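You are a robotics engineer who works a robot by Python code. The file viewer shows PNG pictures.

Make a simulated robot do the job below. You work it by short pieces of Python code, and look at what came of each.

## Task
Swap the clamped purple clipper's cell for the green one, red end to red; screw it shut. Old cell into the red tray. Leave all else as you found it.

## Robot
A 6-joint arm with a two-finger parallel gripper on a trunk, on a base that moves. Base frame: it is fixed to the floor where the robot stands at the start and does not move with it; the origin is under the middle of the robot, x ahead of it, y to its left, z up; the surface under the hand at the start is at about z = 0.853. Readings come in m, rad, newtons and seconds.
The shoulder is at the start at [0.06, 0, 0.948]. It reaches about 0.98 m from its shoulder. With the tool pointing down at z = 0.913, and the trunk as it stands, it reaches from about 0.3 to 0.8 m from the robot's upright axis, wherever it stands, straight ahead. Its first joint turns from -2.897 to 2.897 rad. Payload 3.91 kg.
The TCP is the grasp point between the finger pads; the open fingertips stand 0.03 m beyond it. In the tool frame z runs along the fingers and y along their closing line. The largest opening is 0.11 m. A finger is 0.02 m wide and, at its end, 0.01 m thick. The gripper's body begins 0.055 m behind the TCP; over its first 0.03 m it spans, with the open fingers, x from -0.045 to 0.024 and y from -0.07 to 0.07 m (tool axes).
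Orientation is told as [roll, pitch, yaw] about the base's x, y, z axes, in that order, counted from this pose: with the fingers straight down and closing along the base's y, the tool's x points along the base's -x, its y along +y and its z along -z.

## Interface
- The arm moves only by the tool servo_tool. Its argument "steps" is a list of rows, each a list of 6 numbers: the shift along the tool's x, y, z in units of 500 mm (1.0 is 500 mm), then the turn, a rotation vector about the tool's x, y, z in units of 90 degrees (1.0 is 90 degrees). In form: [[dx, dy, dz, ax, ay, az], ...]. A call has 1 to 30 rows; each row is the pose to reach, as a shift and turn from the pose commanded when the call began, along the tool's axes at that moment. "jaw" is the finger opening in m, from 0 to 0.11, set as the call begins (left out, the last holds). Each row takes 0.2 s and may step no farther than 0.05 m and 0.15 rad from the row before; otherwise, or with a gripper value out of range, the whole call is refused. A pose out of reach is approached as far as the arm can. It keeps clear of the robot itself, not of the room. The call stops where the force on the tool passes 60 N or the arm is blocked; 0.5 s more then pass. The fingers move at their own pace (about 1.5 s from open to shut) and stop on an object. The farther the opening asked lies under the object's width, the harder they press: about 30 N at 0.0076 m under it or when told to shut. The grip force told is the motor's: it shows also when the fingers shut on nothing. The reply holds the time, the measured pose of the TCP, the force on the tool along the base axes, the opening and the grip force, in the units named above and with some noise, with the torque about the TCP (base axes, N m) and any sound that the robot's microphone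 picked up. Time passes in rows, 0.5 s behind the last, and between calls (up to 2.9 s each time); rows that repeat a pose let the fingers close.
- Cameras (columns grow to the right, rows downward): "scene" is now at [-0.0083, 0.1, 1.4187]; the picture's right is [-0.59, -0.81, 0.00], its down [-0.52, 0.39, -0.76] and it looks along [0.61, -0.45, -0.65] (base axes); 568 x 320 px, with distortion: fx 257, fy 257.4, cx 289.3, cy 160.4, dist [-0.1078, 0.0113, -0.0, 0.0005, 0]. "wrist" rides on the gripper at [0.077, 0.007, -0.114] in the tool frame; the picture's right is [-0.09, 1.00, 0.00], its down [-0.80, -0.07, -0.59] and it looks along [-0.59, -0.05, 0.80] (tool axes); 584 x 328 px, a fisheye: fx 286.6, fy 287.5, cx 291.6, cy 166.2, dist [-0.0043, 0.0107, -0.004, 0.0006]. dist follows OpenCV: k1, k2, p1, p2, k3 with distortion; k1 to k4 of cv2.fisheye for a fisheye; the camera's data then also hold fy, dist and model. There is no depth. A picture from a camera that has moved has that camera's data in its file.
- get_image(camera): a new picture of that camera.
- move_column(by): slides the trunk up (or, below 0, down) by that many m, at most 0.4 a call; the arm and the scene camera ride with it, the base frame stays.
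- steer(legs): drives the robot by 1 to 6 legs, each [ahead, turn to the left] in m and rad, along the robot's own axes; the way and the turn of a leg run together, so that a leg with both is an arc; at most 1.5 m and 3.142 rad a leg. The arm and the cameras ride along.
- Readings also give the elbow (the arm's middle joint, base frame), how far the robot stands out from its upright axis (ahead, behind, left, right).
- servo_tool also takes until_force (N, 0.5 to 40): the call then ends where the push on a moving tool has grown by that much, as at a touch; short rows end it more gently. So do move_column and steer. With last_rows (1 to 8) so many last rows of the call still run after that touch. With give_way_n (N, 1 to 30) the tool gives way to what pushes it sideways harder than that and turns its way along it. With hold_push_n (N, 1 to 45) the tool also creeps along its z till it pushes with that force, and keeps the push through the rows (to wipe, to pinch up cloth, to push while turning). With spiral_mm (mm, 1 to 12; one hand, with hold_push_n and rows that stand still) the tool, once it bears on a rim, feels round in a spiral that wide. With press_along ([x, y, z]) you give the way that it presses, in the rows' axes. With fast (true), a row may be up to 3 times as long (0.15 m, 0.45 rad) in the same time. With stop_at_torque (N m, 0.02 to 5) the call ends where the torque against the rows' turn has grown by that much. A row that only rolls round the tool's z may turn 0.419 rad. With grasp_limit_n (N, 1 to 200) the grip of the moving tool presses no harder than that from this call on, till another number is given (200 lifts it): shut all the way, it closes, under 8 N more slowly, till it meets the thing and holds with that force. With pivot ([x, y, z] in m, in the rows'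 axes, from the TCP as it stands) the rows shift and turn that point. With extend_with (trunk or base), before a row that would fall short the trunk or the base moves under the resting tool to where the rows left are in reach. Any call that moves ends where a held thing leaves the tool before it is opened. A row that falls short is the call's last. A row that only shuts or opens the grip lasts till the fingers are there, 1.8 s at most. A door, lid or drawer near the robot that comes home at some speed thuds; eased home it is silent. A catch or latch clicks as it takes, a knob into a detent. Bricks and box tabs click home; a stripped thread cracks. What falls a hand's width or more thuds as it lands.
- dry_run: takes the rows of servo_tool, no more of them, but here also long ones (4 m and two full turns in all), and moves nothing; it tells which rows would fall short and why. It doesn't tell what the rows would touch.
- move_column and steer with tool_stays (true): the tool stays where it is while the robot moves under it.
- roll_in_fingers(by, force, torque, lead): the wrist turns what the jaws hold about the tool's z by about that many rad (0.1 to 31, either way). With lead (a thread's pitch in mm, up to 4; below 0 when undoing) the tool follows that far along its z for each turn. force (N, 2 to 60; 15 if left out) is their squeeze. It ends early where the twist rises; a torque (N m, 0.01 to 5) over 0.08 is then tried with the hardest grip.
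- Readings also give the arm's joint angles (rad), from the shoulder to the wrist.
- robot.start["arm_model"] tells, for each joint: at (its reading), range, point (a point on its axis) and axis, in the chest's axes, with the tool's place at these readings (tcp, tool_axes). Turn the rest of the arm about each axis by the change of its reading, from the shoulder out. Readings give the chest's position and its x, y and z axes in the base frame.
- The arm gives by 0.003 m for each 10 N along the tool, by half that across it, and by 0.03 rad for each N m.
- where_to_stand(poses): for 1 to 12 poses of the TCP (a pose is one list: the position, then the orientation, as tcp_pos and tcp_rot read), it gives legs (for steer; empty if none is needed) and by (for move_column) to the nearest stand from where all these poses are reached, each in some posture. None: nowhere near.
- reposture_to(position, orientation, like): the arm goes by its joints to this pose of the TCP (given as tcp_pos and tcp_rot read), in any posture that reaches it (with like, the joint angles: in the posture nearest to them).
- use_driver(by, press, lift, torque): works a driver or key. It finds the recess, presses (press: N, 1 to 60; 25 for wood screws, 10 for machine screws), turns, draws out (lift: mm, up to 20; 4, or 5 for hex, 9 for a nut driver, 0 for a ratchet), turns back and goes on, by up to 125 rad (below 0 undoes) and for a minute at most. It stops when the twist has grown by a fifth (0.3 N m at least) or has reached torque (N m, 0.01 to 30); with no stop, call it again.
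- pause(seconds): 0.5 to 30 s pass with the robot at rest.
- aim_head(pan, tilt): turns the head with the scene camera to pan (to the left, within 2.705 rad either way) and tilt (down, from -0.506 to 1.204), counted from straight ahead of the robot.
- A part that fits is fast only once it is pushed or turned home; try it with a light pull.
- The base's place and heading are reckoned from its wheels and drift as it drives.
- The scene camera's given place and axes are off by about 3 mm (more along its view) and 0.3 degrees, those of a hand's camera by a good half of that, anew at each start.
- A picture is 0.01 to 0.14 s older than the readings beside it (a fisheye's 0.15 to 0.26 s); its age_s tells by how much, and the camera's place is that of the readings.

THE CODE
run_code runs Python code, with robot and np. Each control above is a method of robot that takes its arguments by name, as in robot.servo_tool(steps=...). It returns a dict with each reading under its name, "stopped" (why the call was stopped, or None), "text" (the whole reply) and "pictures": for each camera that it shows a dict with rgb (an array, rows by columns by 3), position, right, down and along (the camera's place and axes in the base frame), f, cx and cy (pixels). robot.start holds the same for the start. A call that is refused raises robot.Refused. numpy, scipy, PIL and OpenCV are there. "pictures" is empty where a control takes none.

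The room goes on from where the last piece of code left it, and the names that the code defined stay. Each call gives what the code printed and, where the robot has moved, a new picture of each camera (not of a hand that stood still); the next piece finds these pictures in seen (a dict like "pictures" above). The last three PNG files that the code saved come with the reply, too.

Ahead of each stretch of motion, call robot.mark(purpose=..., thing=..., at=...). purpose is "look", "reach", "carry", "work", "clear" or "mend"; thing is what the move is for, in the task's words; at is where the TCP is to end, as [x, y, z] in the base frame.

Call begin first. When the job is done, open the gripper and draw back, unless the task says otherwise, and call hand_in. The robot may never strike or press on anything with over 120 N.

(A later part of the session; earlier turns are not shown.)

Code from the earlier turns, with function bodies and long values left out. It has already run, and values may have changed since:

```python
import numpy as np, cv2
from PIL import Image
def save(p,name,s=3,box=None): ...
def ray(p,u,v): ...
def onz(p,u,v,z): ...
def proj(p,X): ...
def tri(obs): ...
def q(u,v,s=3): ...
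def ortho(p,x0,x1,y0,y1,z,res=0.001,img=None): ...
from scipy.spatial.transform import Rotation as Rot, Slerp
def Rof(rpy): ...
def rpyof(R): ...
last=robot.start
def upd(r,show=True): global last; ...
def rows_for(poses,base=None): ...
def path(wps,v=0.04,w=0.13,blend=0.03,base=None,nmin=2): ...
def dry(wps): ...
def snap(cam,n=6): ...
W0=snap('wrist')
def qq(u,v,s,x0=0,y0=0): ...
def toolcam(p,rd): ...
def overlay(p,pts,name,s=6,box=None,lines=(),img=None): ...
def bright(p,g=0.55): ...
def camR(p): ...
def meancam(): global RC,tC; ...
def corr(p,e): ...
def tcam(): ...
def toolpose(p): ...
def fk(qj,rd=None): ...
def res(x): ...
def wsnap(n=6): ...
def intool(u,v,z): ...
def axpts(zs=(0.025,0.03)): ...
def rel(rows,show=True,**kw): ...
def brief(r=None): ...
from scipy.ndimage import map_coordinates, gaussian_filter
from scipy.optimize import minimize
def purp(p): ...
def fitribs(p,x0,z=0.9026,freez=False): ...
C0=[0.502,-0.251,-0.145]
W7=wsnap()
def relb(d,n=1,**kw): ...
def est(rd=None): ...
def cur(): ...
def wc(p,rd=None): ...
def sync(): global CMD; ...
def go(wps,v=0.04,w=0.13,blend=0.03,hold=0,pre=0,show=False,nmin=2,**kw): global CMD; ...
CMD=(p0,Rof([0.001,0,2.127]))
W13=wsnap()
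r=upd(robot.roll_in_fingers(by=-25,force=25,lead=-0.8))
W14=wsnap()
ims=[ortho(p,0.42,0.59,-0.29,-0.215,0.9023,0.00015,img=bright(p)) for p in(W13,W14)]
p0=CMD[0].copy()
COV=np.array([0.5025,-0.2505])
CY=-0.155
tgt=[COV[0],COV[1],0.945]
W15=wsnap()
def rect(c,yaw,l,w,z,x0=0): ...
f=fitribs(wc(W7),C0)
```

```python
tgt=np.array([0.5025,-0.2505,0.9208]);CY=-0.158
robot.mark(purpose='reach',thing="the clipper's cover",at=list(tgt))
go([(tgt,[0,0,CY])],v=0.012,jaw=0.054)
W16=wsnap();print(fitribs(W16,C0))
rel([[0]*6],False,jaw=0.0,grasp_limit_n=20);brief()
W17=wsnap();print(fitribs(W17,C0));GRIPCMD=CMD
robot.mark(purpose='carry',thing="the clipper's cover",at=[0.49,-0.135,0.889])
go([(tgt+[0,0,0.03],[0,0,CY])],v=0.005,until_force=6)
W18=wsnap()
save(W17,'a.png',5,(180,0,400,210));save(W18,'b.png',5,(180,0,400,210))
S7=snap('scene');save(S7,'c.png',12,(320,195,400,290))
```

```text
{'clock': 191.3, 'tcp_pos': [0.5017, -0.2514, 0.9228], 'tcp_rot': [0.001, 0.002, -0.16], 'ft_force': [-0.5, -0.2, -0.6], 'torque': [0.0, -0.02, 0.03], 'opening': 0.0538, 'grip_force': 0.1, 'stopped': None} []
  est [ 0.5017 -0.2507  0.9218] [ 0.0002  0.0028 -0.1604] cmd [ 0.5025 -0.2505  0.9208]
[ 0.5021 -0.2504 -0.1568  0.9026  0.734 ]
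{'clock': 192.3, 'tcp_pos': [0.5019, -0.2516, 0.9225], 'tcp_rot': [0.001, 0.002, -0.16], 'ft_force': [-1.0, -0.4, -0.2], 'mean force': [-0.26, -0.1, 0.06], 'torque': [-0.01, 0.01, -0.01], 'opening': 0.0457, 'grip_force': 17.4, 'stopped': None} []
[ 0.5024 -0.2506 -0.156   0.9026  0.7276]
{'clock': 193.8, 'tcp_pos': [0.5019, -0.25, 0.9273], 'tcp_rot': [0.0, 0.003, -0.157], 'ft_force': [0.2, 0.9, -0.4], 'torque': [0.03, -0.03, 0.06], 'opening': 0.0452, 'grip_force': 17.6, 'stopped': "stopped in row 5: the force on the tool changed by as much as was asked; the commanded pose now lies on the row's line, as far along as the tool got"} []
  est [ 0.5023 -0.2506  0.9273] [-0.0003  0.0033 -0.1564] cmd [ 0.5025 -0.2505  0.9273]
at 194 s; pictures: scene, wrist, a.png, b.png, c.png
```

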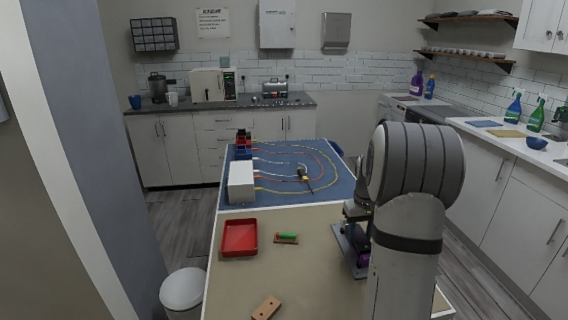

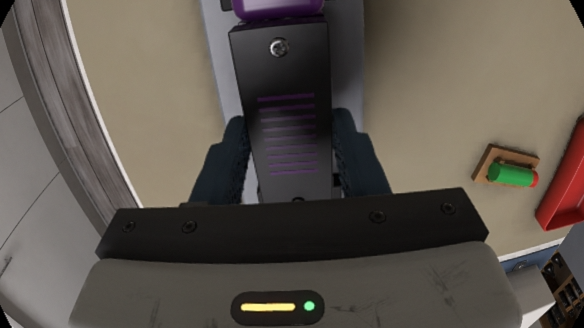

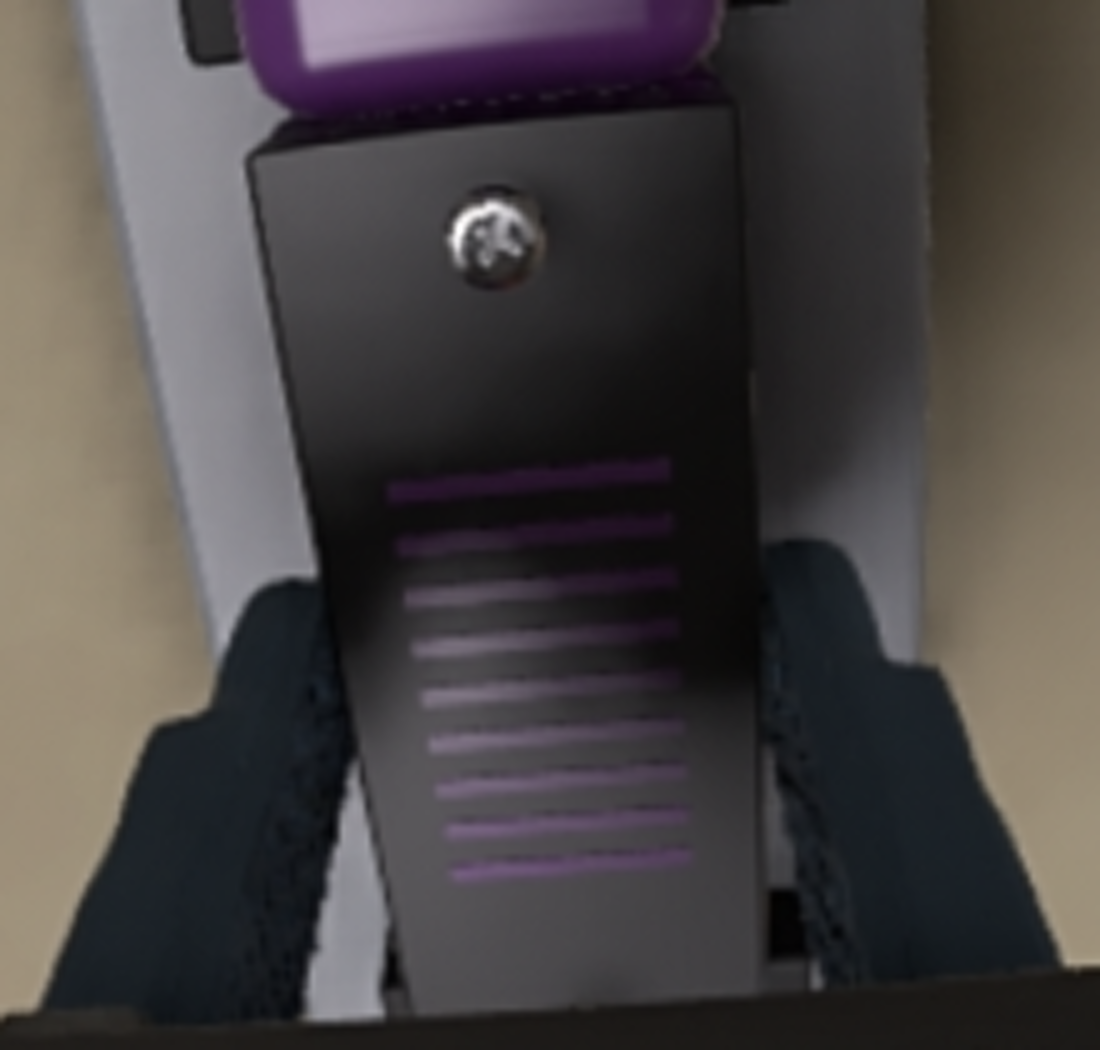

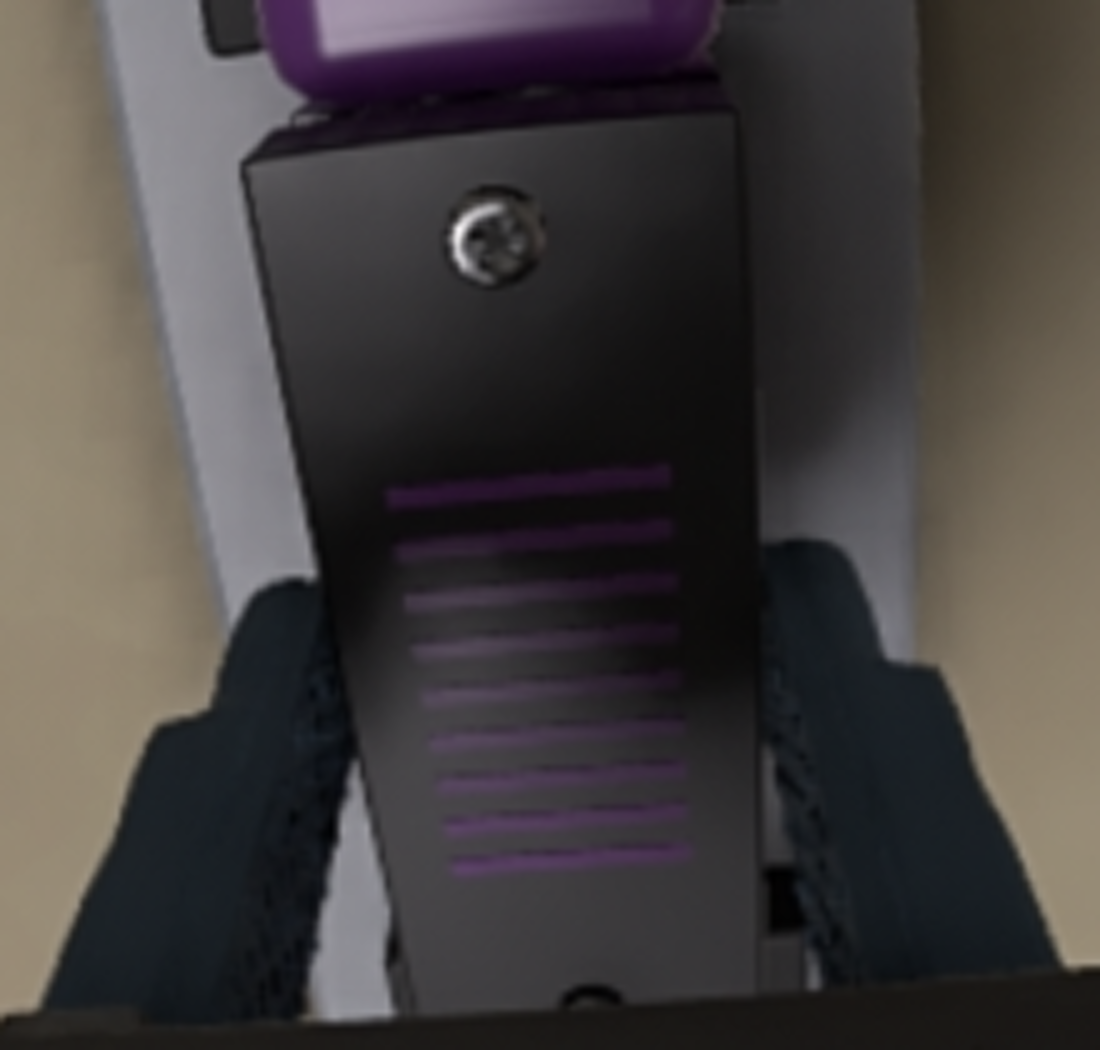

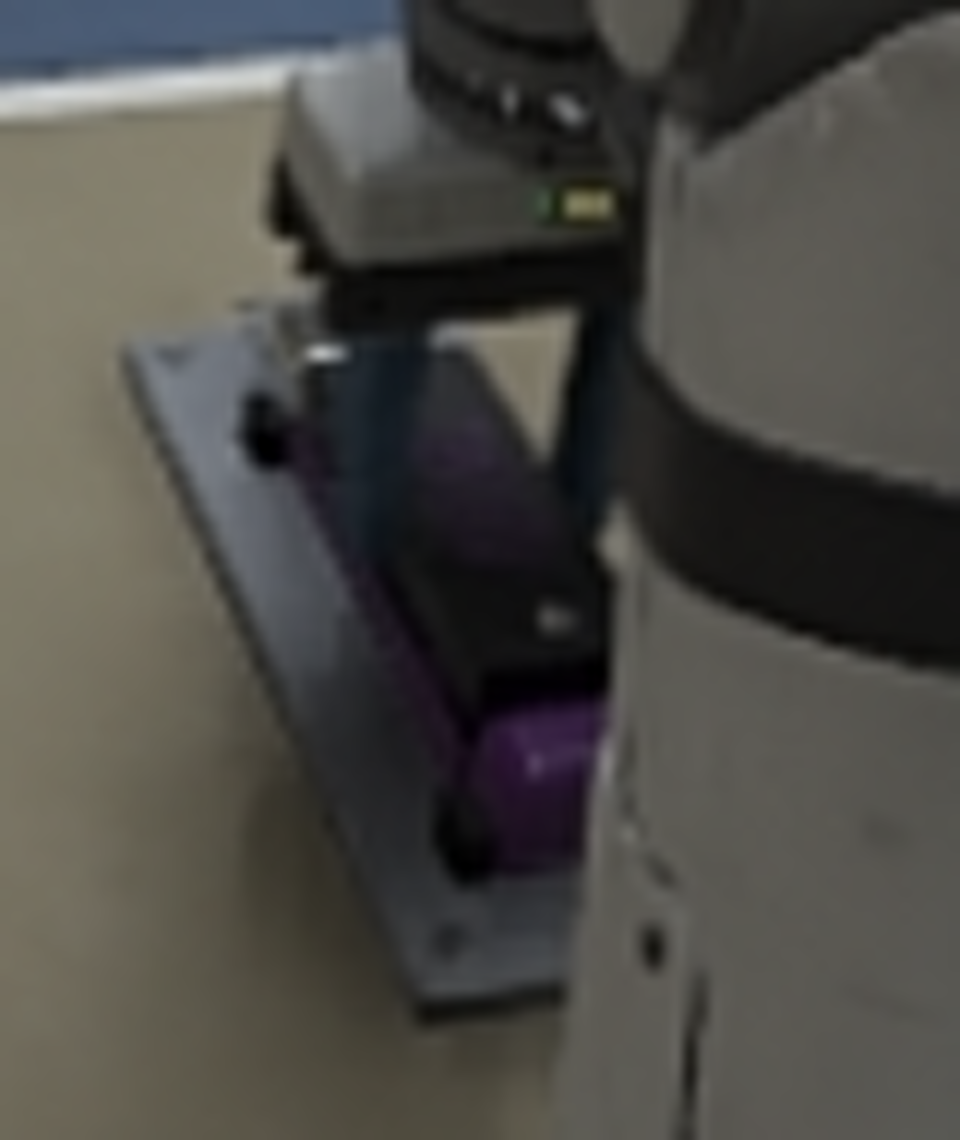

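```python
def fit6(p,x0):
    ch=purp(p);a,b=np.meshgrid(np.arange(-0.029,0.0291,0.0003),np.arange(-0.0175,0.0176,0.0003));a=a.ravel();b=b.ravel()
    sg=lambda t:1/(1+np.exp(-t/0.0003))
    T=sg(0.014-abs(b))*sum(sg(0.001-abs(a-0.006*k)) for k in range(-4,5))
    L=np.stack([a,b,0*a],1);sc=np.array([1e-3,1e-3,2e-3,0.05,0.03])
    def cost(v):
        x=x0+v*sc
        P=L@Rot.from_euler('xyz',[0,x[3],x[4]]).as_matrix().T+x[:3]
        uv=proj(p,P);I=map_coordinates(ch,[uv[:,1],uv[:,0]],order=1)
        return -np.corrcoef(I,T)[0,1]
    s=minimize(cost,np.zeros(5),method='Nelder-Mead',options=dict(initial_simplex=np.vstack([np.zeros(5),np.eye(5)*0.6]),xatol=0.01,fatol=1e-6))
    return x0+s.x*sc,-s.fun
f1=fit6(W17,np.array([0.5024,-0.2506,0.9026,0,-0.156]));f2=fit6(W18,np.array([0.5024,-0.2506,0.908,0,-0.156]));print(f1,f2)
a=overlay(W17,[],None,12,(255,15,315,70),img=bright(W17));b=overlay(W18,[],None,12,(255,15,315,70),img=bright(W18))
c=overlay(W17,[],None,12,(265,170,325,210),img=bright(W17));d=overlay(W18,[],None,12,(265,170,325,210),img=bright(W18))
Image.fromarray(np.vstack([np.hstack([a,b]),np.hstack([c,d])])).save('a.png')
print(last['text'])
```

```text
(array([ 0.5002, -0.2502,  0.9067,  0.0381, -0.1554]), np.float64(0.7391853717943776)) (array([ 0.5012, -0.2501,  0.9111,  0.0722, -0.1547]), np.float64(0.8136521658030184))
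clock: 193.8
tcp_pos: [0.5019, -0.25, 0.9273]
tcp_rot: [0.0, 0.003, -0.157]
ft_force: [0.2, 0.9, -0.4]
torque: [0.03, -0.03, 0.06]
opening: 0.0452
grip_force: 17.6
joint angles: [0.515, 0.372, 0.0, 1.789, -0.002, 0.984, -0.358]
elbow: [0.215, -0.0875, 1.3077]
joints allow a turn about the tool's z of: [3.316, -2.618]
trunk travel left (down, up): [-0.373, 0.237]
robot x, y, heading: [-0.0009, 0.0008, -0.0]
stands out: [0.56, 0.26, 0.263, 0.31]
chest position: [0.0003, 0.0001, 0.9472]
chest axes: [[1.0, 0.0, -0.0001], [0.0, 1.0, -0.0001], [0.0001, 0.0001, 1.0]]
head pan, tilt: [-0.298, 0.45]
stopped in row 5: the force on the tool changed by as much as was asked; the commanded pose now lies on the row's line, as far along as the tool got
at 194 s; pictures: a.png
```

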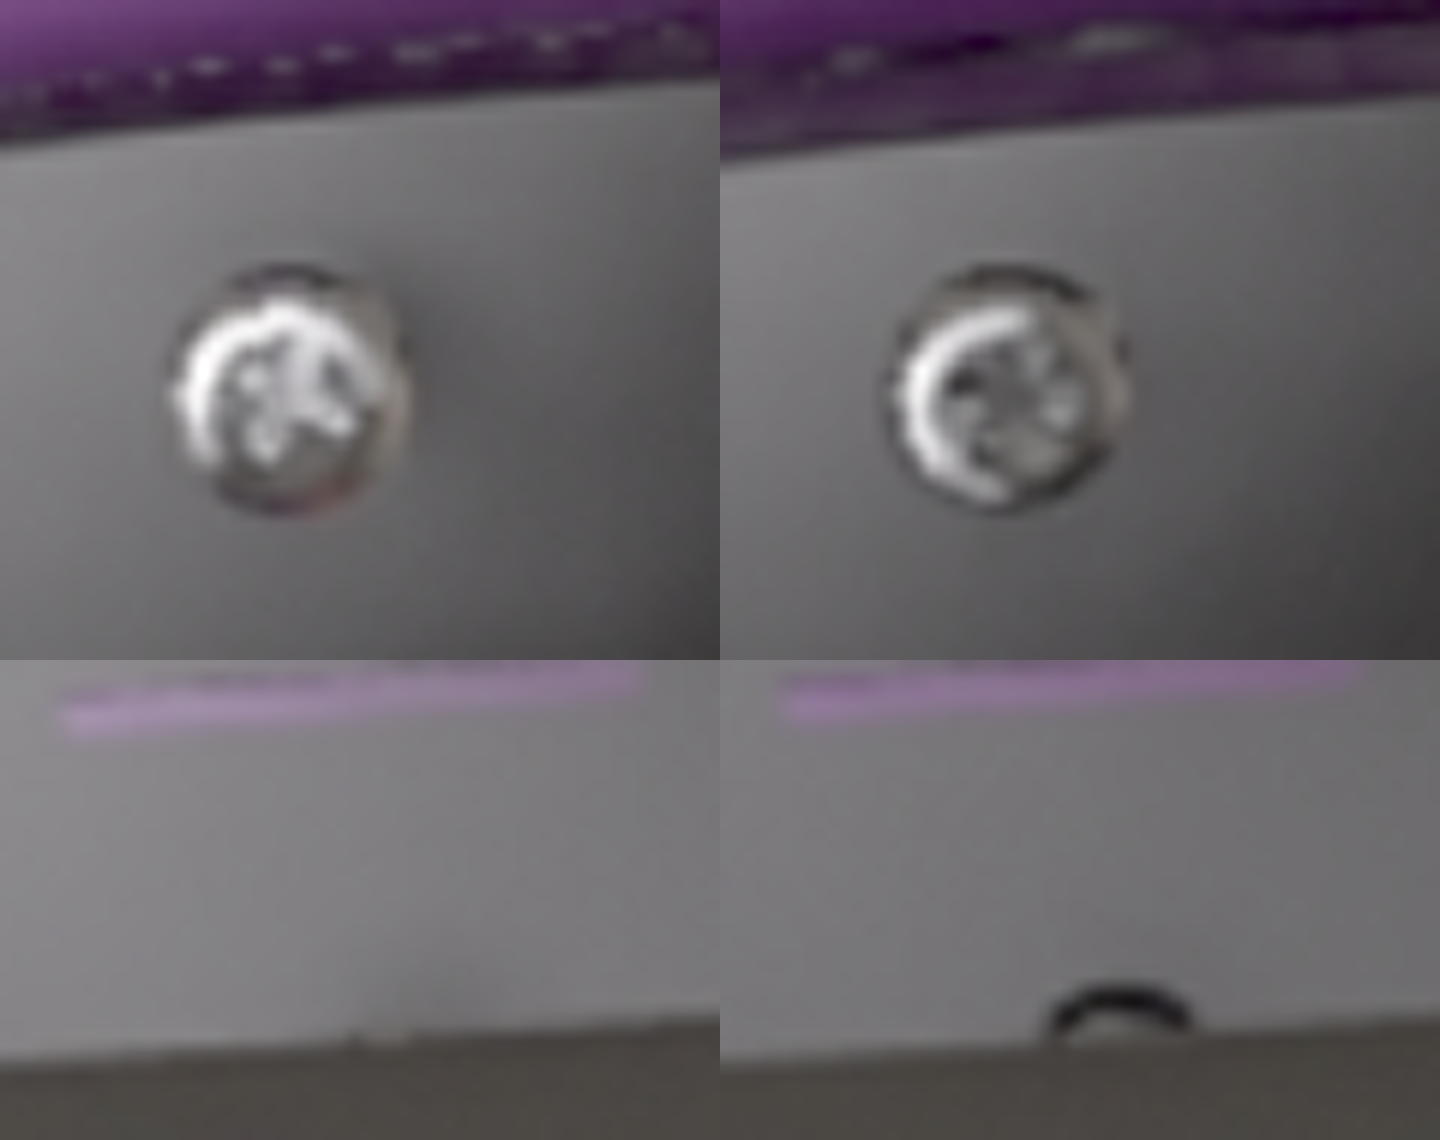

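```python
go([(tgt+[0,0,0.03],[0,0,CY])],v=0.003,until_force=3)
W19=wsnap()
print(fit6(W19,np.array([0.5012,-0.2501,0.9111+cur()[0][2]-0.9273,0.07,-0.156])))
save(W19,'b.png',5,(180,0,400,210))
```

```text
{'clock': 194.8, 'tcp_pos': [0.5021, -0.2499, 0.9274], 'tcp_rot': [0.0, 0.003, -0.159], 'ft_force': [0.2, 0.4, -0.5], 'torque': [0.0, -0.01, 0.0], 'opening': 0.0452, 'grip_force': 17.0, 'stopped': "stopped in row 3: the force on the tool changed by as much as was asked; the commanded pose now lies on the row's line, as far along as the tool got"} []
  est [ 0.5024 -0.2507  0.928 ] [-0.0006  0.0024 -0.1594] cmd [ 0.5025 -0.2505  0.928 ]
(array([ 0.5013, -0.2502,  0.912 ,  0.0744, -0.1582]), np.float64(0.8089081106405845))
at 195 s; pictures: scene, wrist, b.png
```

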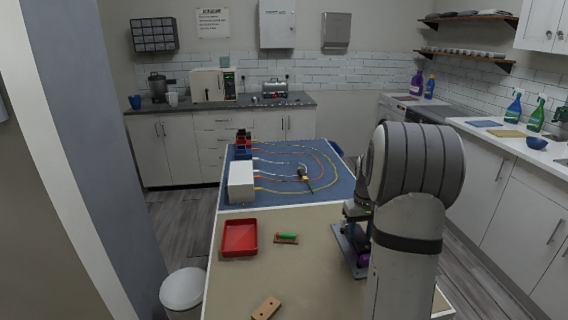

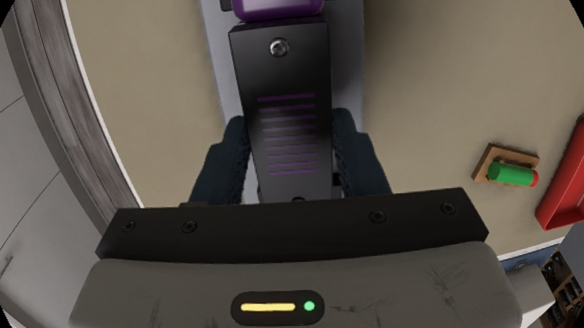

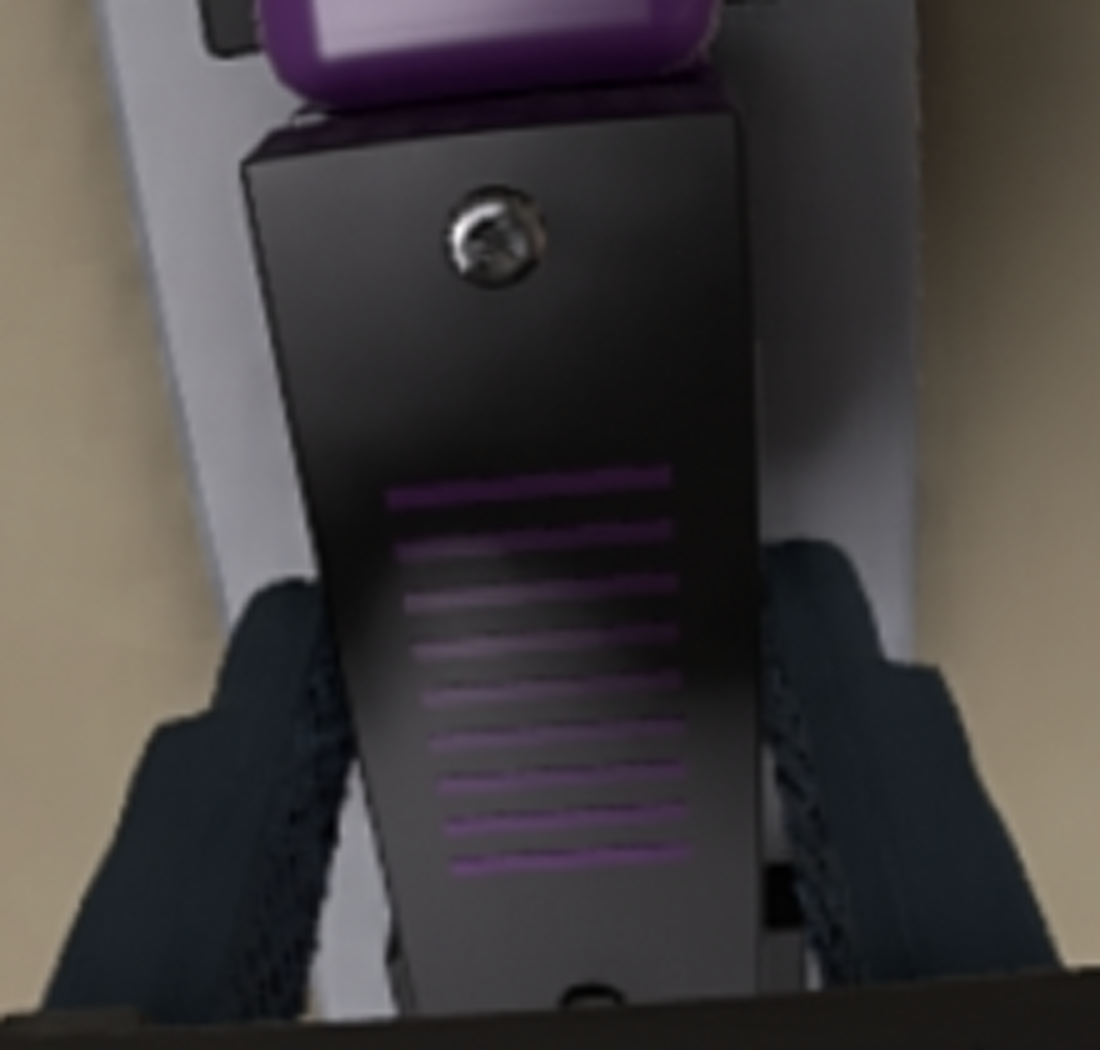

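```python
c=np.array([0.5025,-0.2505,0.900]);Rn=Rof([0,-0.05,CY]);Q=Rn@Rof([0,0,CY]).T
pn=c+Q@(CMD[0]-c)
robot.mark(purpose='mend',thing="the clipper's cover",at=list(pn-[0,0,0.0075]))
go([(pn-[0,0,0.004],Rn),(pn-[0,0,0.009],Rn)],v=0.002,w=0.025,blend=0.002,until_force=3)
rel([[0]*6],False,jaw=0.054);brief()
W20=wsnap();f=fitribs(W20,C0);print(f)
FAR=np.array([f[0]+0.05*np.cos(f[2]),f[1]+0.05*np.sin(f[2])]);print(FAR)
robot.mark(purpose='mend',thing="the clipper's far screw",at=[FAR[0],FAR[1],0.934])
go([([0.5025,-0.2505,0.952],[0,0,CY]),([FAR[0],FAR[1],0.954],[0,0,-0.9]),([FAR[0],FAR[1],0.947],[0,0,-1.0])],v=0.02,blend=0.012,hold=1)
W21=wsnap();print(fitribs(W21,C0))
overlay(W21,axpts((cur()[0][2]-0.9023,cur()[0][2]-0.910)),'a.png',16,(250,85,330,145),img=bright(W21))
```

```text
{'clock': 196.6, 'tcp_pos': [0.501, -0.2503, 0.9221], 'tcp_rot': [0.0, -0.047, -0.158], 'ft_force': [-0.3, -0.2, 1.4], 'torque': [0.02, 0.08, 0.04], 'opening': 0.0452, 'grip_force': 17.4, 'stopped': "stopped in row 6: the force on the tool changed by as much as was asked; the commanded pose now lies on the row's line, as far along as the tool got"} []
  est [ 0.5005 -0.2505  0.9218] [-0.0003 -0.0474 -0.1587] cmd [ 0.5011 -0.2503  0.9218]
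{'clock': 197.1, 'tcp_pos': [0.5011, -0.2503, 0.9218], 'tcp_rot': [0.0, -0.047, -0.158], 'ft_force': [-0.7, -0.4, 0.2], 'mean force': [0.27, 0.01, 0.14], 'torque': [-0.04, 0.0, 0.02], 'opening': 0.0543, 'grip_force': 0.0, 'stopped': None} []
[ 0.5021 -0.2497 -0.1591  0.9026  0.783 ]
[ 0.5515 -0.2576]
{'clock': 199.5, 'tcp_pos': [0.5513, -0.2568, 0.9466], 'tcp_rot': [-0.001, -0.002, -1.0], 'ft_force': [0.0, 0.6, 0.3], 'torque': [0.02, 0.0, -0.01], 'opening': 0.0543, 'grip_force': 0.1, 'stopped': None} []
  est [ 0.551  -0.2572  0.9469] [-0.0009 -0.0022 -0.9995] cmd [ 0.5515 -0.2576  0.947 ]
[ 0.5019 -0.2502 -0.1681  0.9026  0.9029]
at 200 s; pictures: scene, wrist, a.png
```

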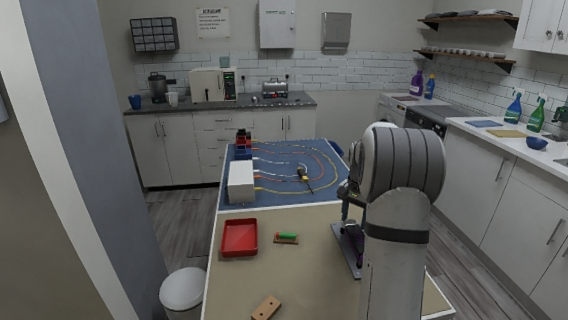

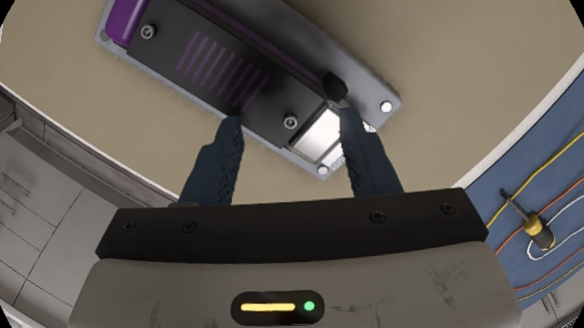

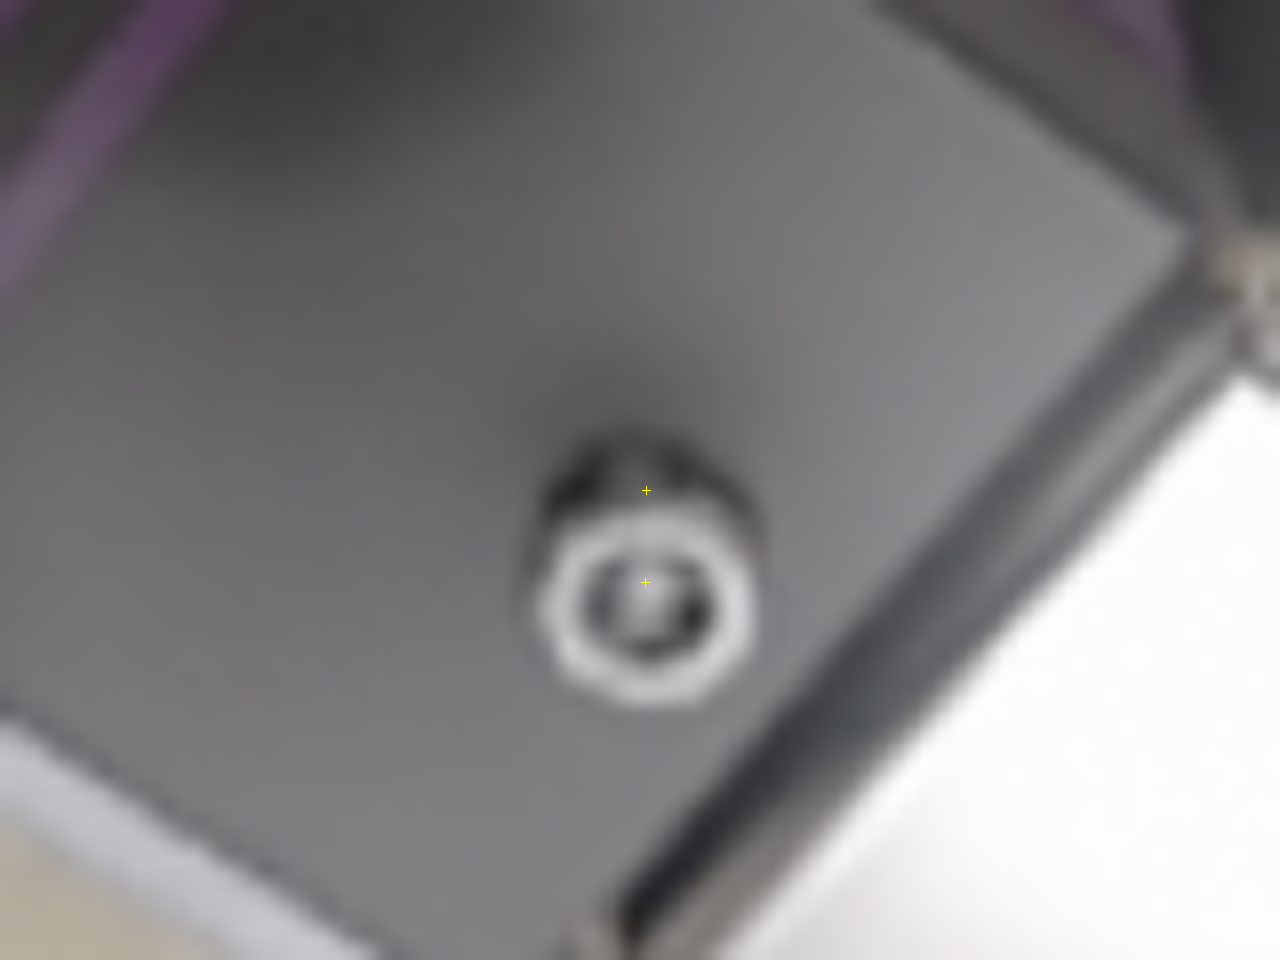

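```python
X=onz(W21,*qq(648,607,16,250,85),0.9102);print(X)
tgt=np.array([X[0]+0.0002,X[1]-0.0001,0.9345])
go([(tgt,[0,0,-1.0])],v=0.006,jaw=0.016)
rel([[0]*6],False,jaw=0.0,grasp_limit_n=20);brief()
W22=wsnap()
rel([[0,0,-0.0007*(i+1)/8,0,0,-0.39*(i+1)] for i in range(8)],False);brief()
CMD=(CMD[0]+[0,0,0.0007],Rof([0,0,2.12]));print(cur()[0])
W23=wsnap()
go([(CMD[0]+[0,0,0.003],CMD[1])],v=0.002,until_force=3)
W24=wsnap()
Image.fromarray(np.hstack([overlay(p,[],None,14,(270,100,310,150),img=bright(p)) for p in(W22,W23,W24)])).save('a.png')
```

```text
[ 0.5516 -0.2581  0.9102]
{'clock': 200.8, 'tcp_pos': [0.5524, -0.2555, 0.9351], 'tcp_rot': [-0.002, 0.0, -1.0], 'ft_force': [-0.7, 0.7, 1.0], 'torque': [0.01, -0.01, -0.02], 'opening': 0.0243, 'grip_force': 0.1, 'stopped': None} []
  est [ 0.5515 -0.257   0.9347] [-0.0019 -0.0003 -0.9995] cmd [ 0.5518 -0.2582  0.9345]
{'clock': 201.6, 'tcp_pos': [0.5522, -0.2552, 0.9355], 'tcp_rot': [-0.002, 0.0, -1.0], 'ft_force': [0.0, -0.1, -0.1], 'mean force': [-0.18, 0.17, 0.02], 'torque': [-0.02, 0.01, 0.01], 'opening': 0.0081, 'grip_force': 19.5, 'stopped': None} []
{'clock': 203.8, 'tcp_pos': [0.5509, -0.2575, 0.9353], 'tcp_rot': [-0.002, 0.003, 2.122], 'ft_force': [0.8, -1.0, -0.2], 'torque': [-0.01, 0.01, 0.02], 'opening': 0.0082, 'grip_force': 20.3, 'stopped': None} []
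[ 0.5515 -0.2577  0.9355]
{'clock': 205.0, 'tcp_pos': [0.551, -0.2575, 0.9353], 'tcp_rot': [-0.003, 0.004, 2.12], 'ft_force': [-0.3, 0.5, 2.6], 'torque': [-0.01, 0.03, 0.01], 'opening': 0.0081, 'grip_force': 19.9, 'stopped': "stopped in row 4: the force on the tool changed by as much as was asked; the commanded pose now lies on the row's line, as far along as the tool got"} []
  est [ 0.5517 -0.2578  0.9355] [-0.0022  0.0049  2.119 ] cmd [ 0.5518 -0.2582  0.9355]
at 205 s; pictures: scene, wrist, a.png
```

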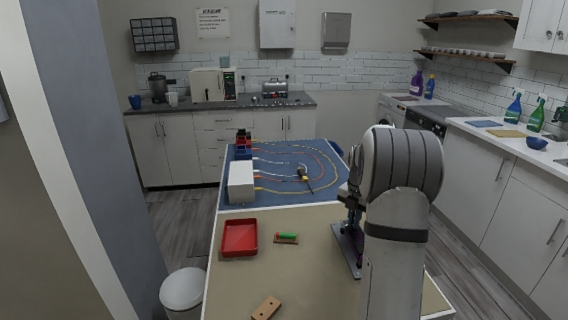

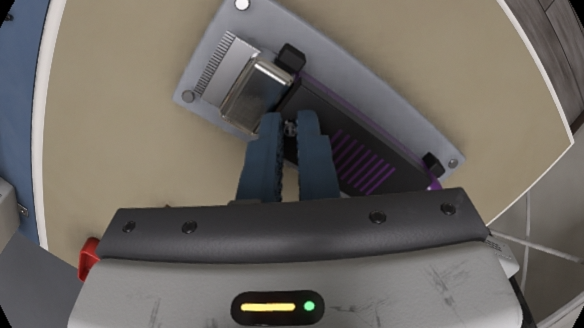

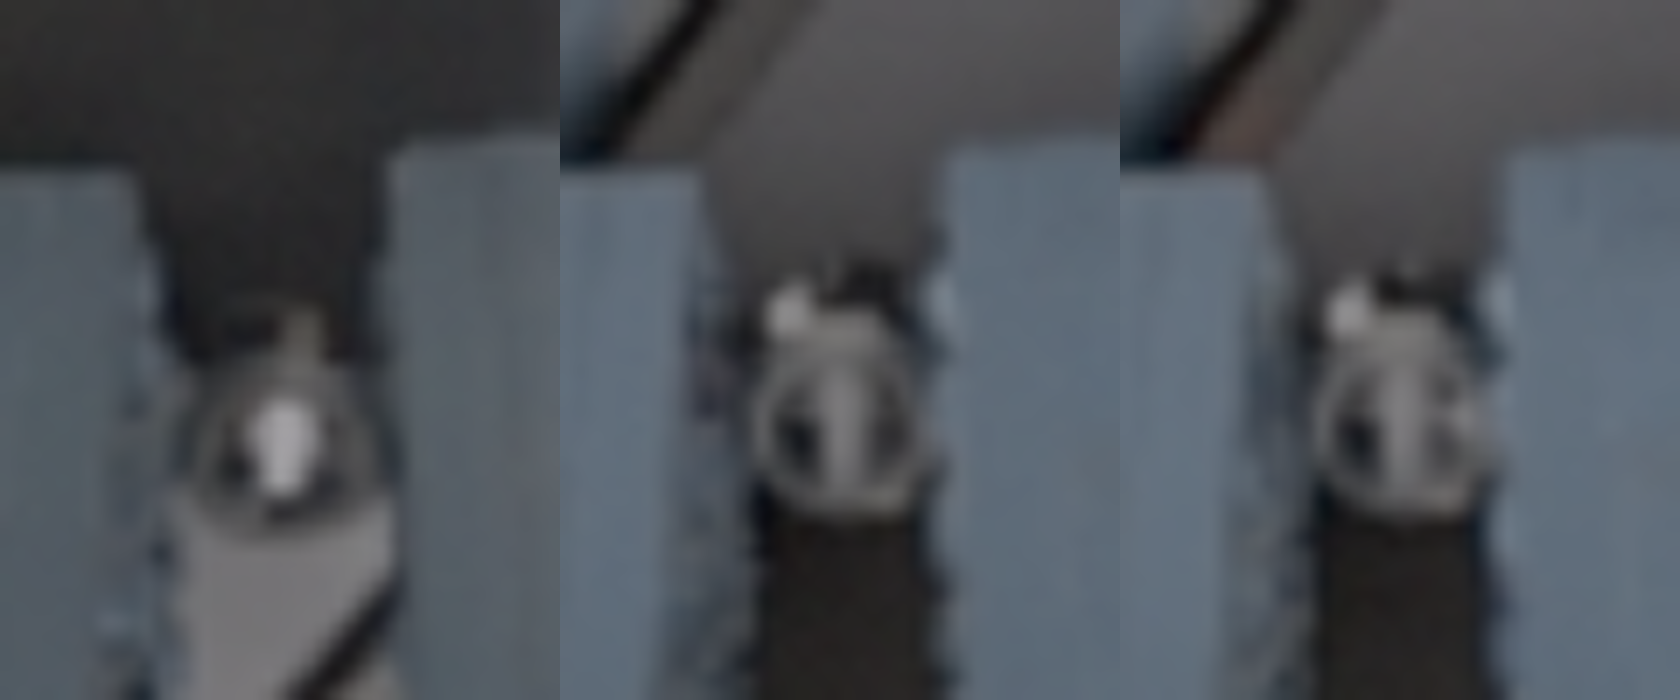

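```python
r=upd(robot.roll_in_fingers(by=-19,force=22,lead=-0.8))
W25=wsnap();print(cur()[0])
overlay(W25,axpts((cur()[0][2]-0.9023,cur()[0][2]-0.910)),'a.png',16,(250,95,330,155),img=bright(W25))
ims=[ortho(p,0.42,0.59,-0.29,-0.215,0.9023,0.00015,img=bright(p)) for p in(W15,W21,W25)]
Image.fromarray(np.hstack(ims)).save('b.png')
```

```text
clock: 214.8
tcp_pos: [0.5503, -0.2576, 0.9402]
tcp_rot: [-0.001, 0.001, 2.119]
ft_force: [0.0, -0.5, 0.0]
torque: [-0.02, 0.0, 0.0]
opening: 0.0081
grip_force: 22.8
joint angles: [0.482, 0.461, 0.0, 1.607, 0.002, 1.073, -2.602]
elbow: [0.2469, -0.0983, 1.2911]
trunk travel left (down, up): [-0.373, 0.237]
robot x, y, heading: [-0.0009, 0.0008, -0.0]
stands out: [0.612, 0.26, 0.263, 0.354]
chest position: [0.0003, 0.0, 0.9472]
chest axes: [[1.0, 0.0, -0.0002], [0.0, 1.0, 0.0], [0.0002, 0.0, 1.0]]
head pan, tilt: [-0.298, 0.45]
fingers rolled: -3.142
strokes: 2
stopped: it has come off its thread and is still held
[ 0.5518 -0.2573  0.9408]
at 215 s; pictures: scene, wrist, a.png, b.png
```

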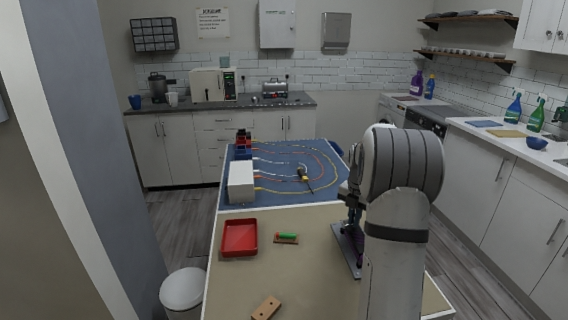

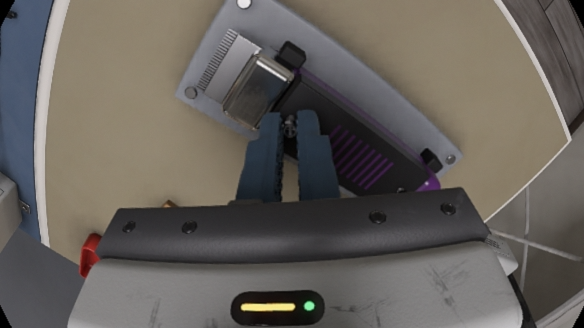

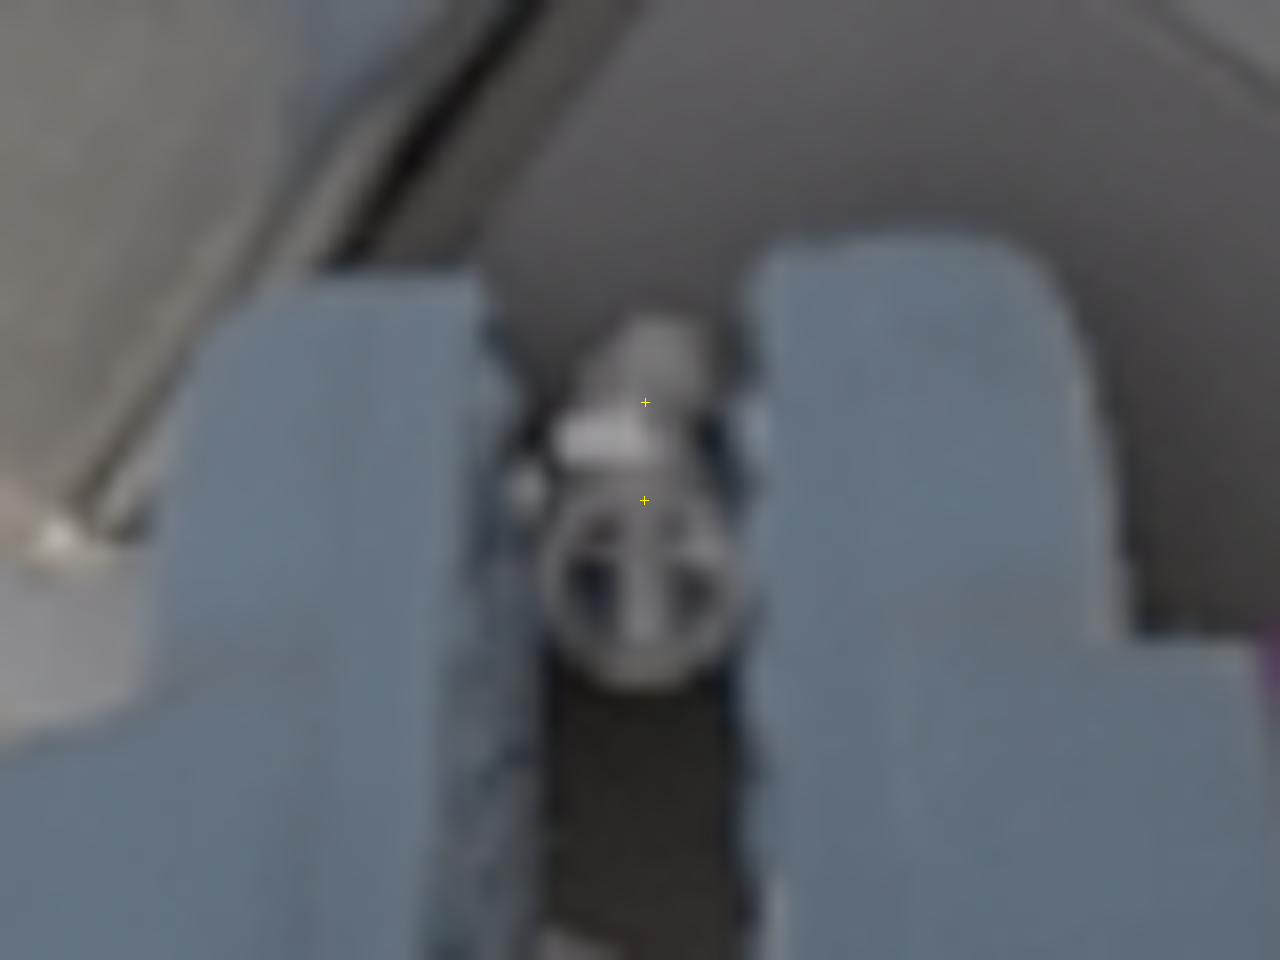

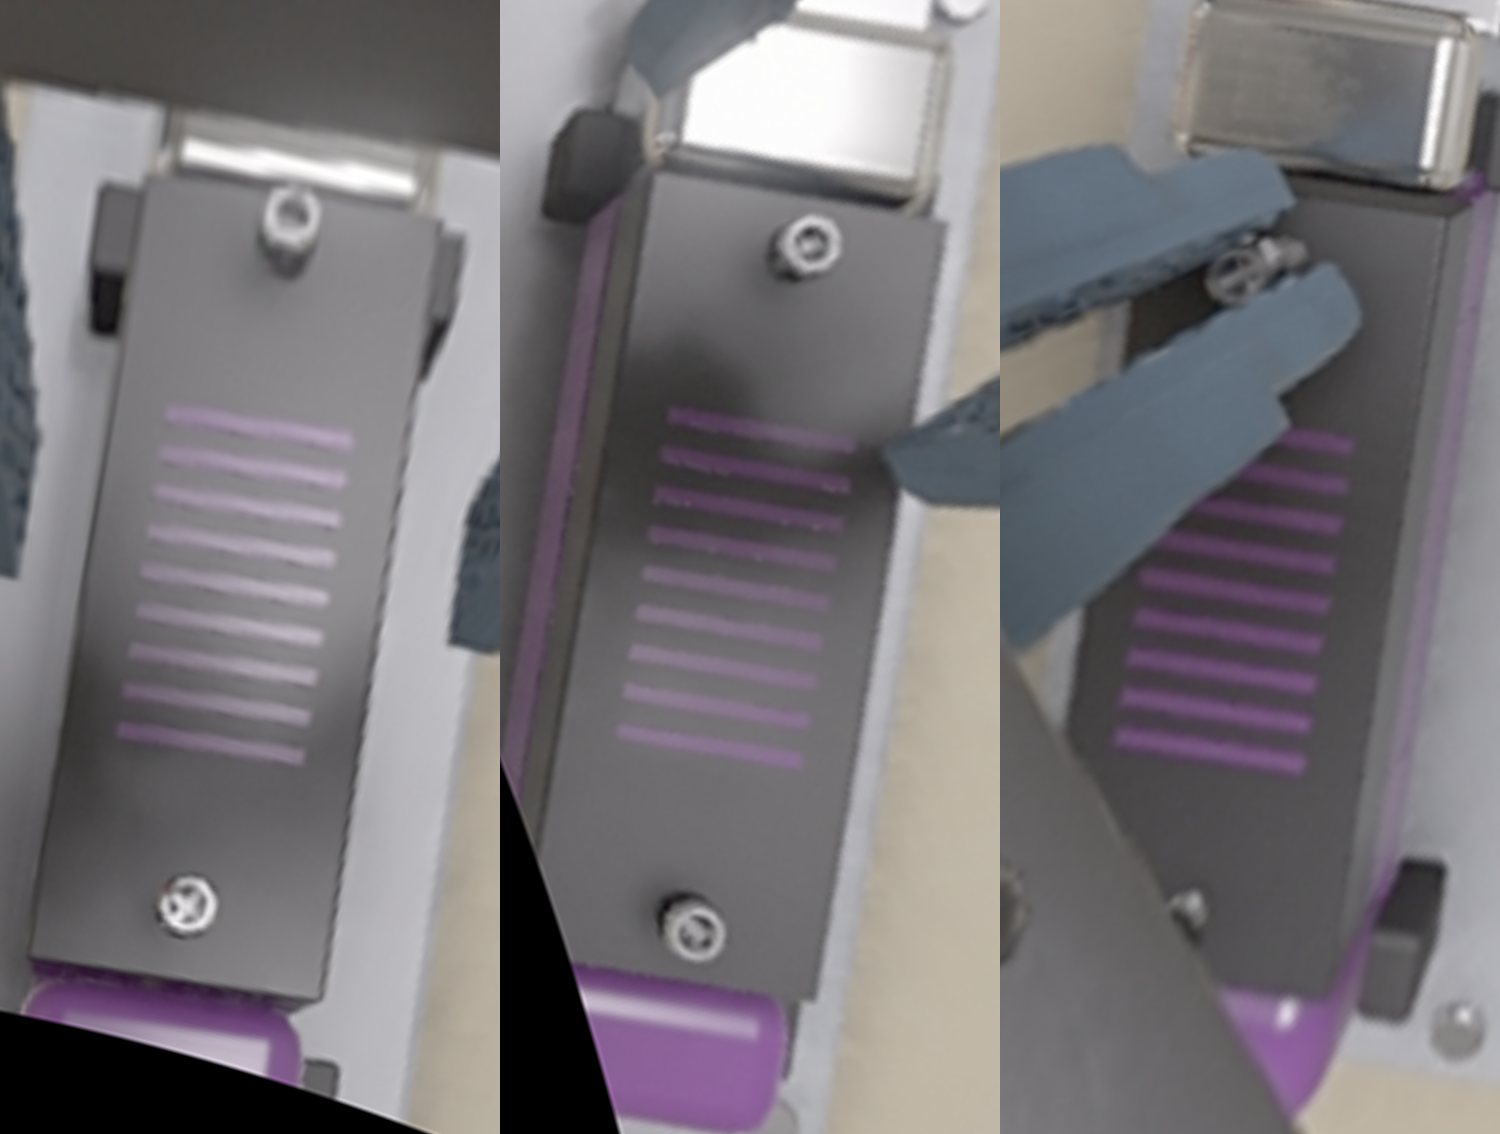

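```python
w0=wc(W0)
for z in(0.868,0.873,0.878): print(z,onz(w0,*q(858,135),z),onz(w0,*q(927,79),z))
H1=onz(w0,*q(858,135),0.873)
sync();p0=CMD[0].copy()
robot.mark(purpose='carry',thing="the clipper's far screw",at=[H1[0],H1[1],0.906])
go([(p0+[0,0,0.045],[0,0,2.119]),([H1[0],H1[1],0.985],[0,0,1.05]),([H1[0],H1[1],0.95],[0,0,1.0])],v=0.03,blend=0.02,hold=1)
W26=wsnap()
overlay(W26,axpts((0.03,0.04,0.05,cur()[0][2]-0.873)),'a.png',9,(210,40,380,155),img=bright(W26,0.7))
S8=snap('scene')
```

```text
0.868 [0.3943 0.0475 0.868 ] [0.373  0.0771 0.868 ]
0.873 [0.3932 0.0477 0.873 ] [0.3722 0.0769 0.873 ]
0.878 [0.3921 0.0479 0.878 ] [0.3715 0.0766 0.878 ]
{'clock': 218.4, 'tcp_pos': [0.3894, 0.0496, 0.9481], 'tcp_rot': [-0.001, -0.006, 1.001], 'ft_force': [-1.0, 0.5, 0.1], 'torque': [0.0, 0.0, 0.01], 'opening': 0.0081, 'grip_force': 22.6, 'stopped': None} []
  est [0.3897 0.0486 0.9489] [-0.0022 -0.0054  1.0009] cmd [0.3932 0.0477 0.95  ]
at 218 s; pictures: scene, wrist, a.png
```

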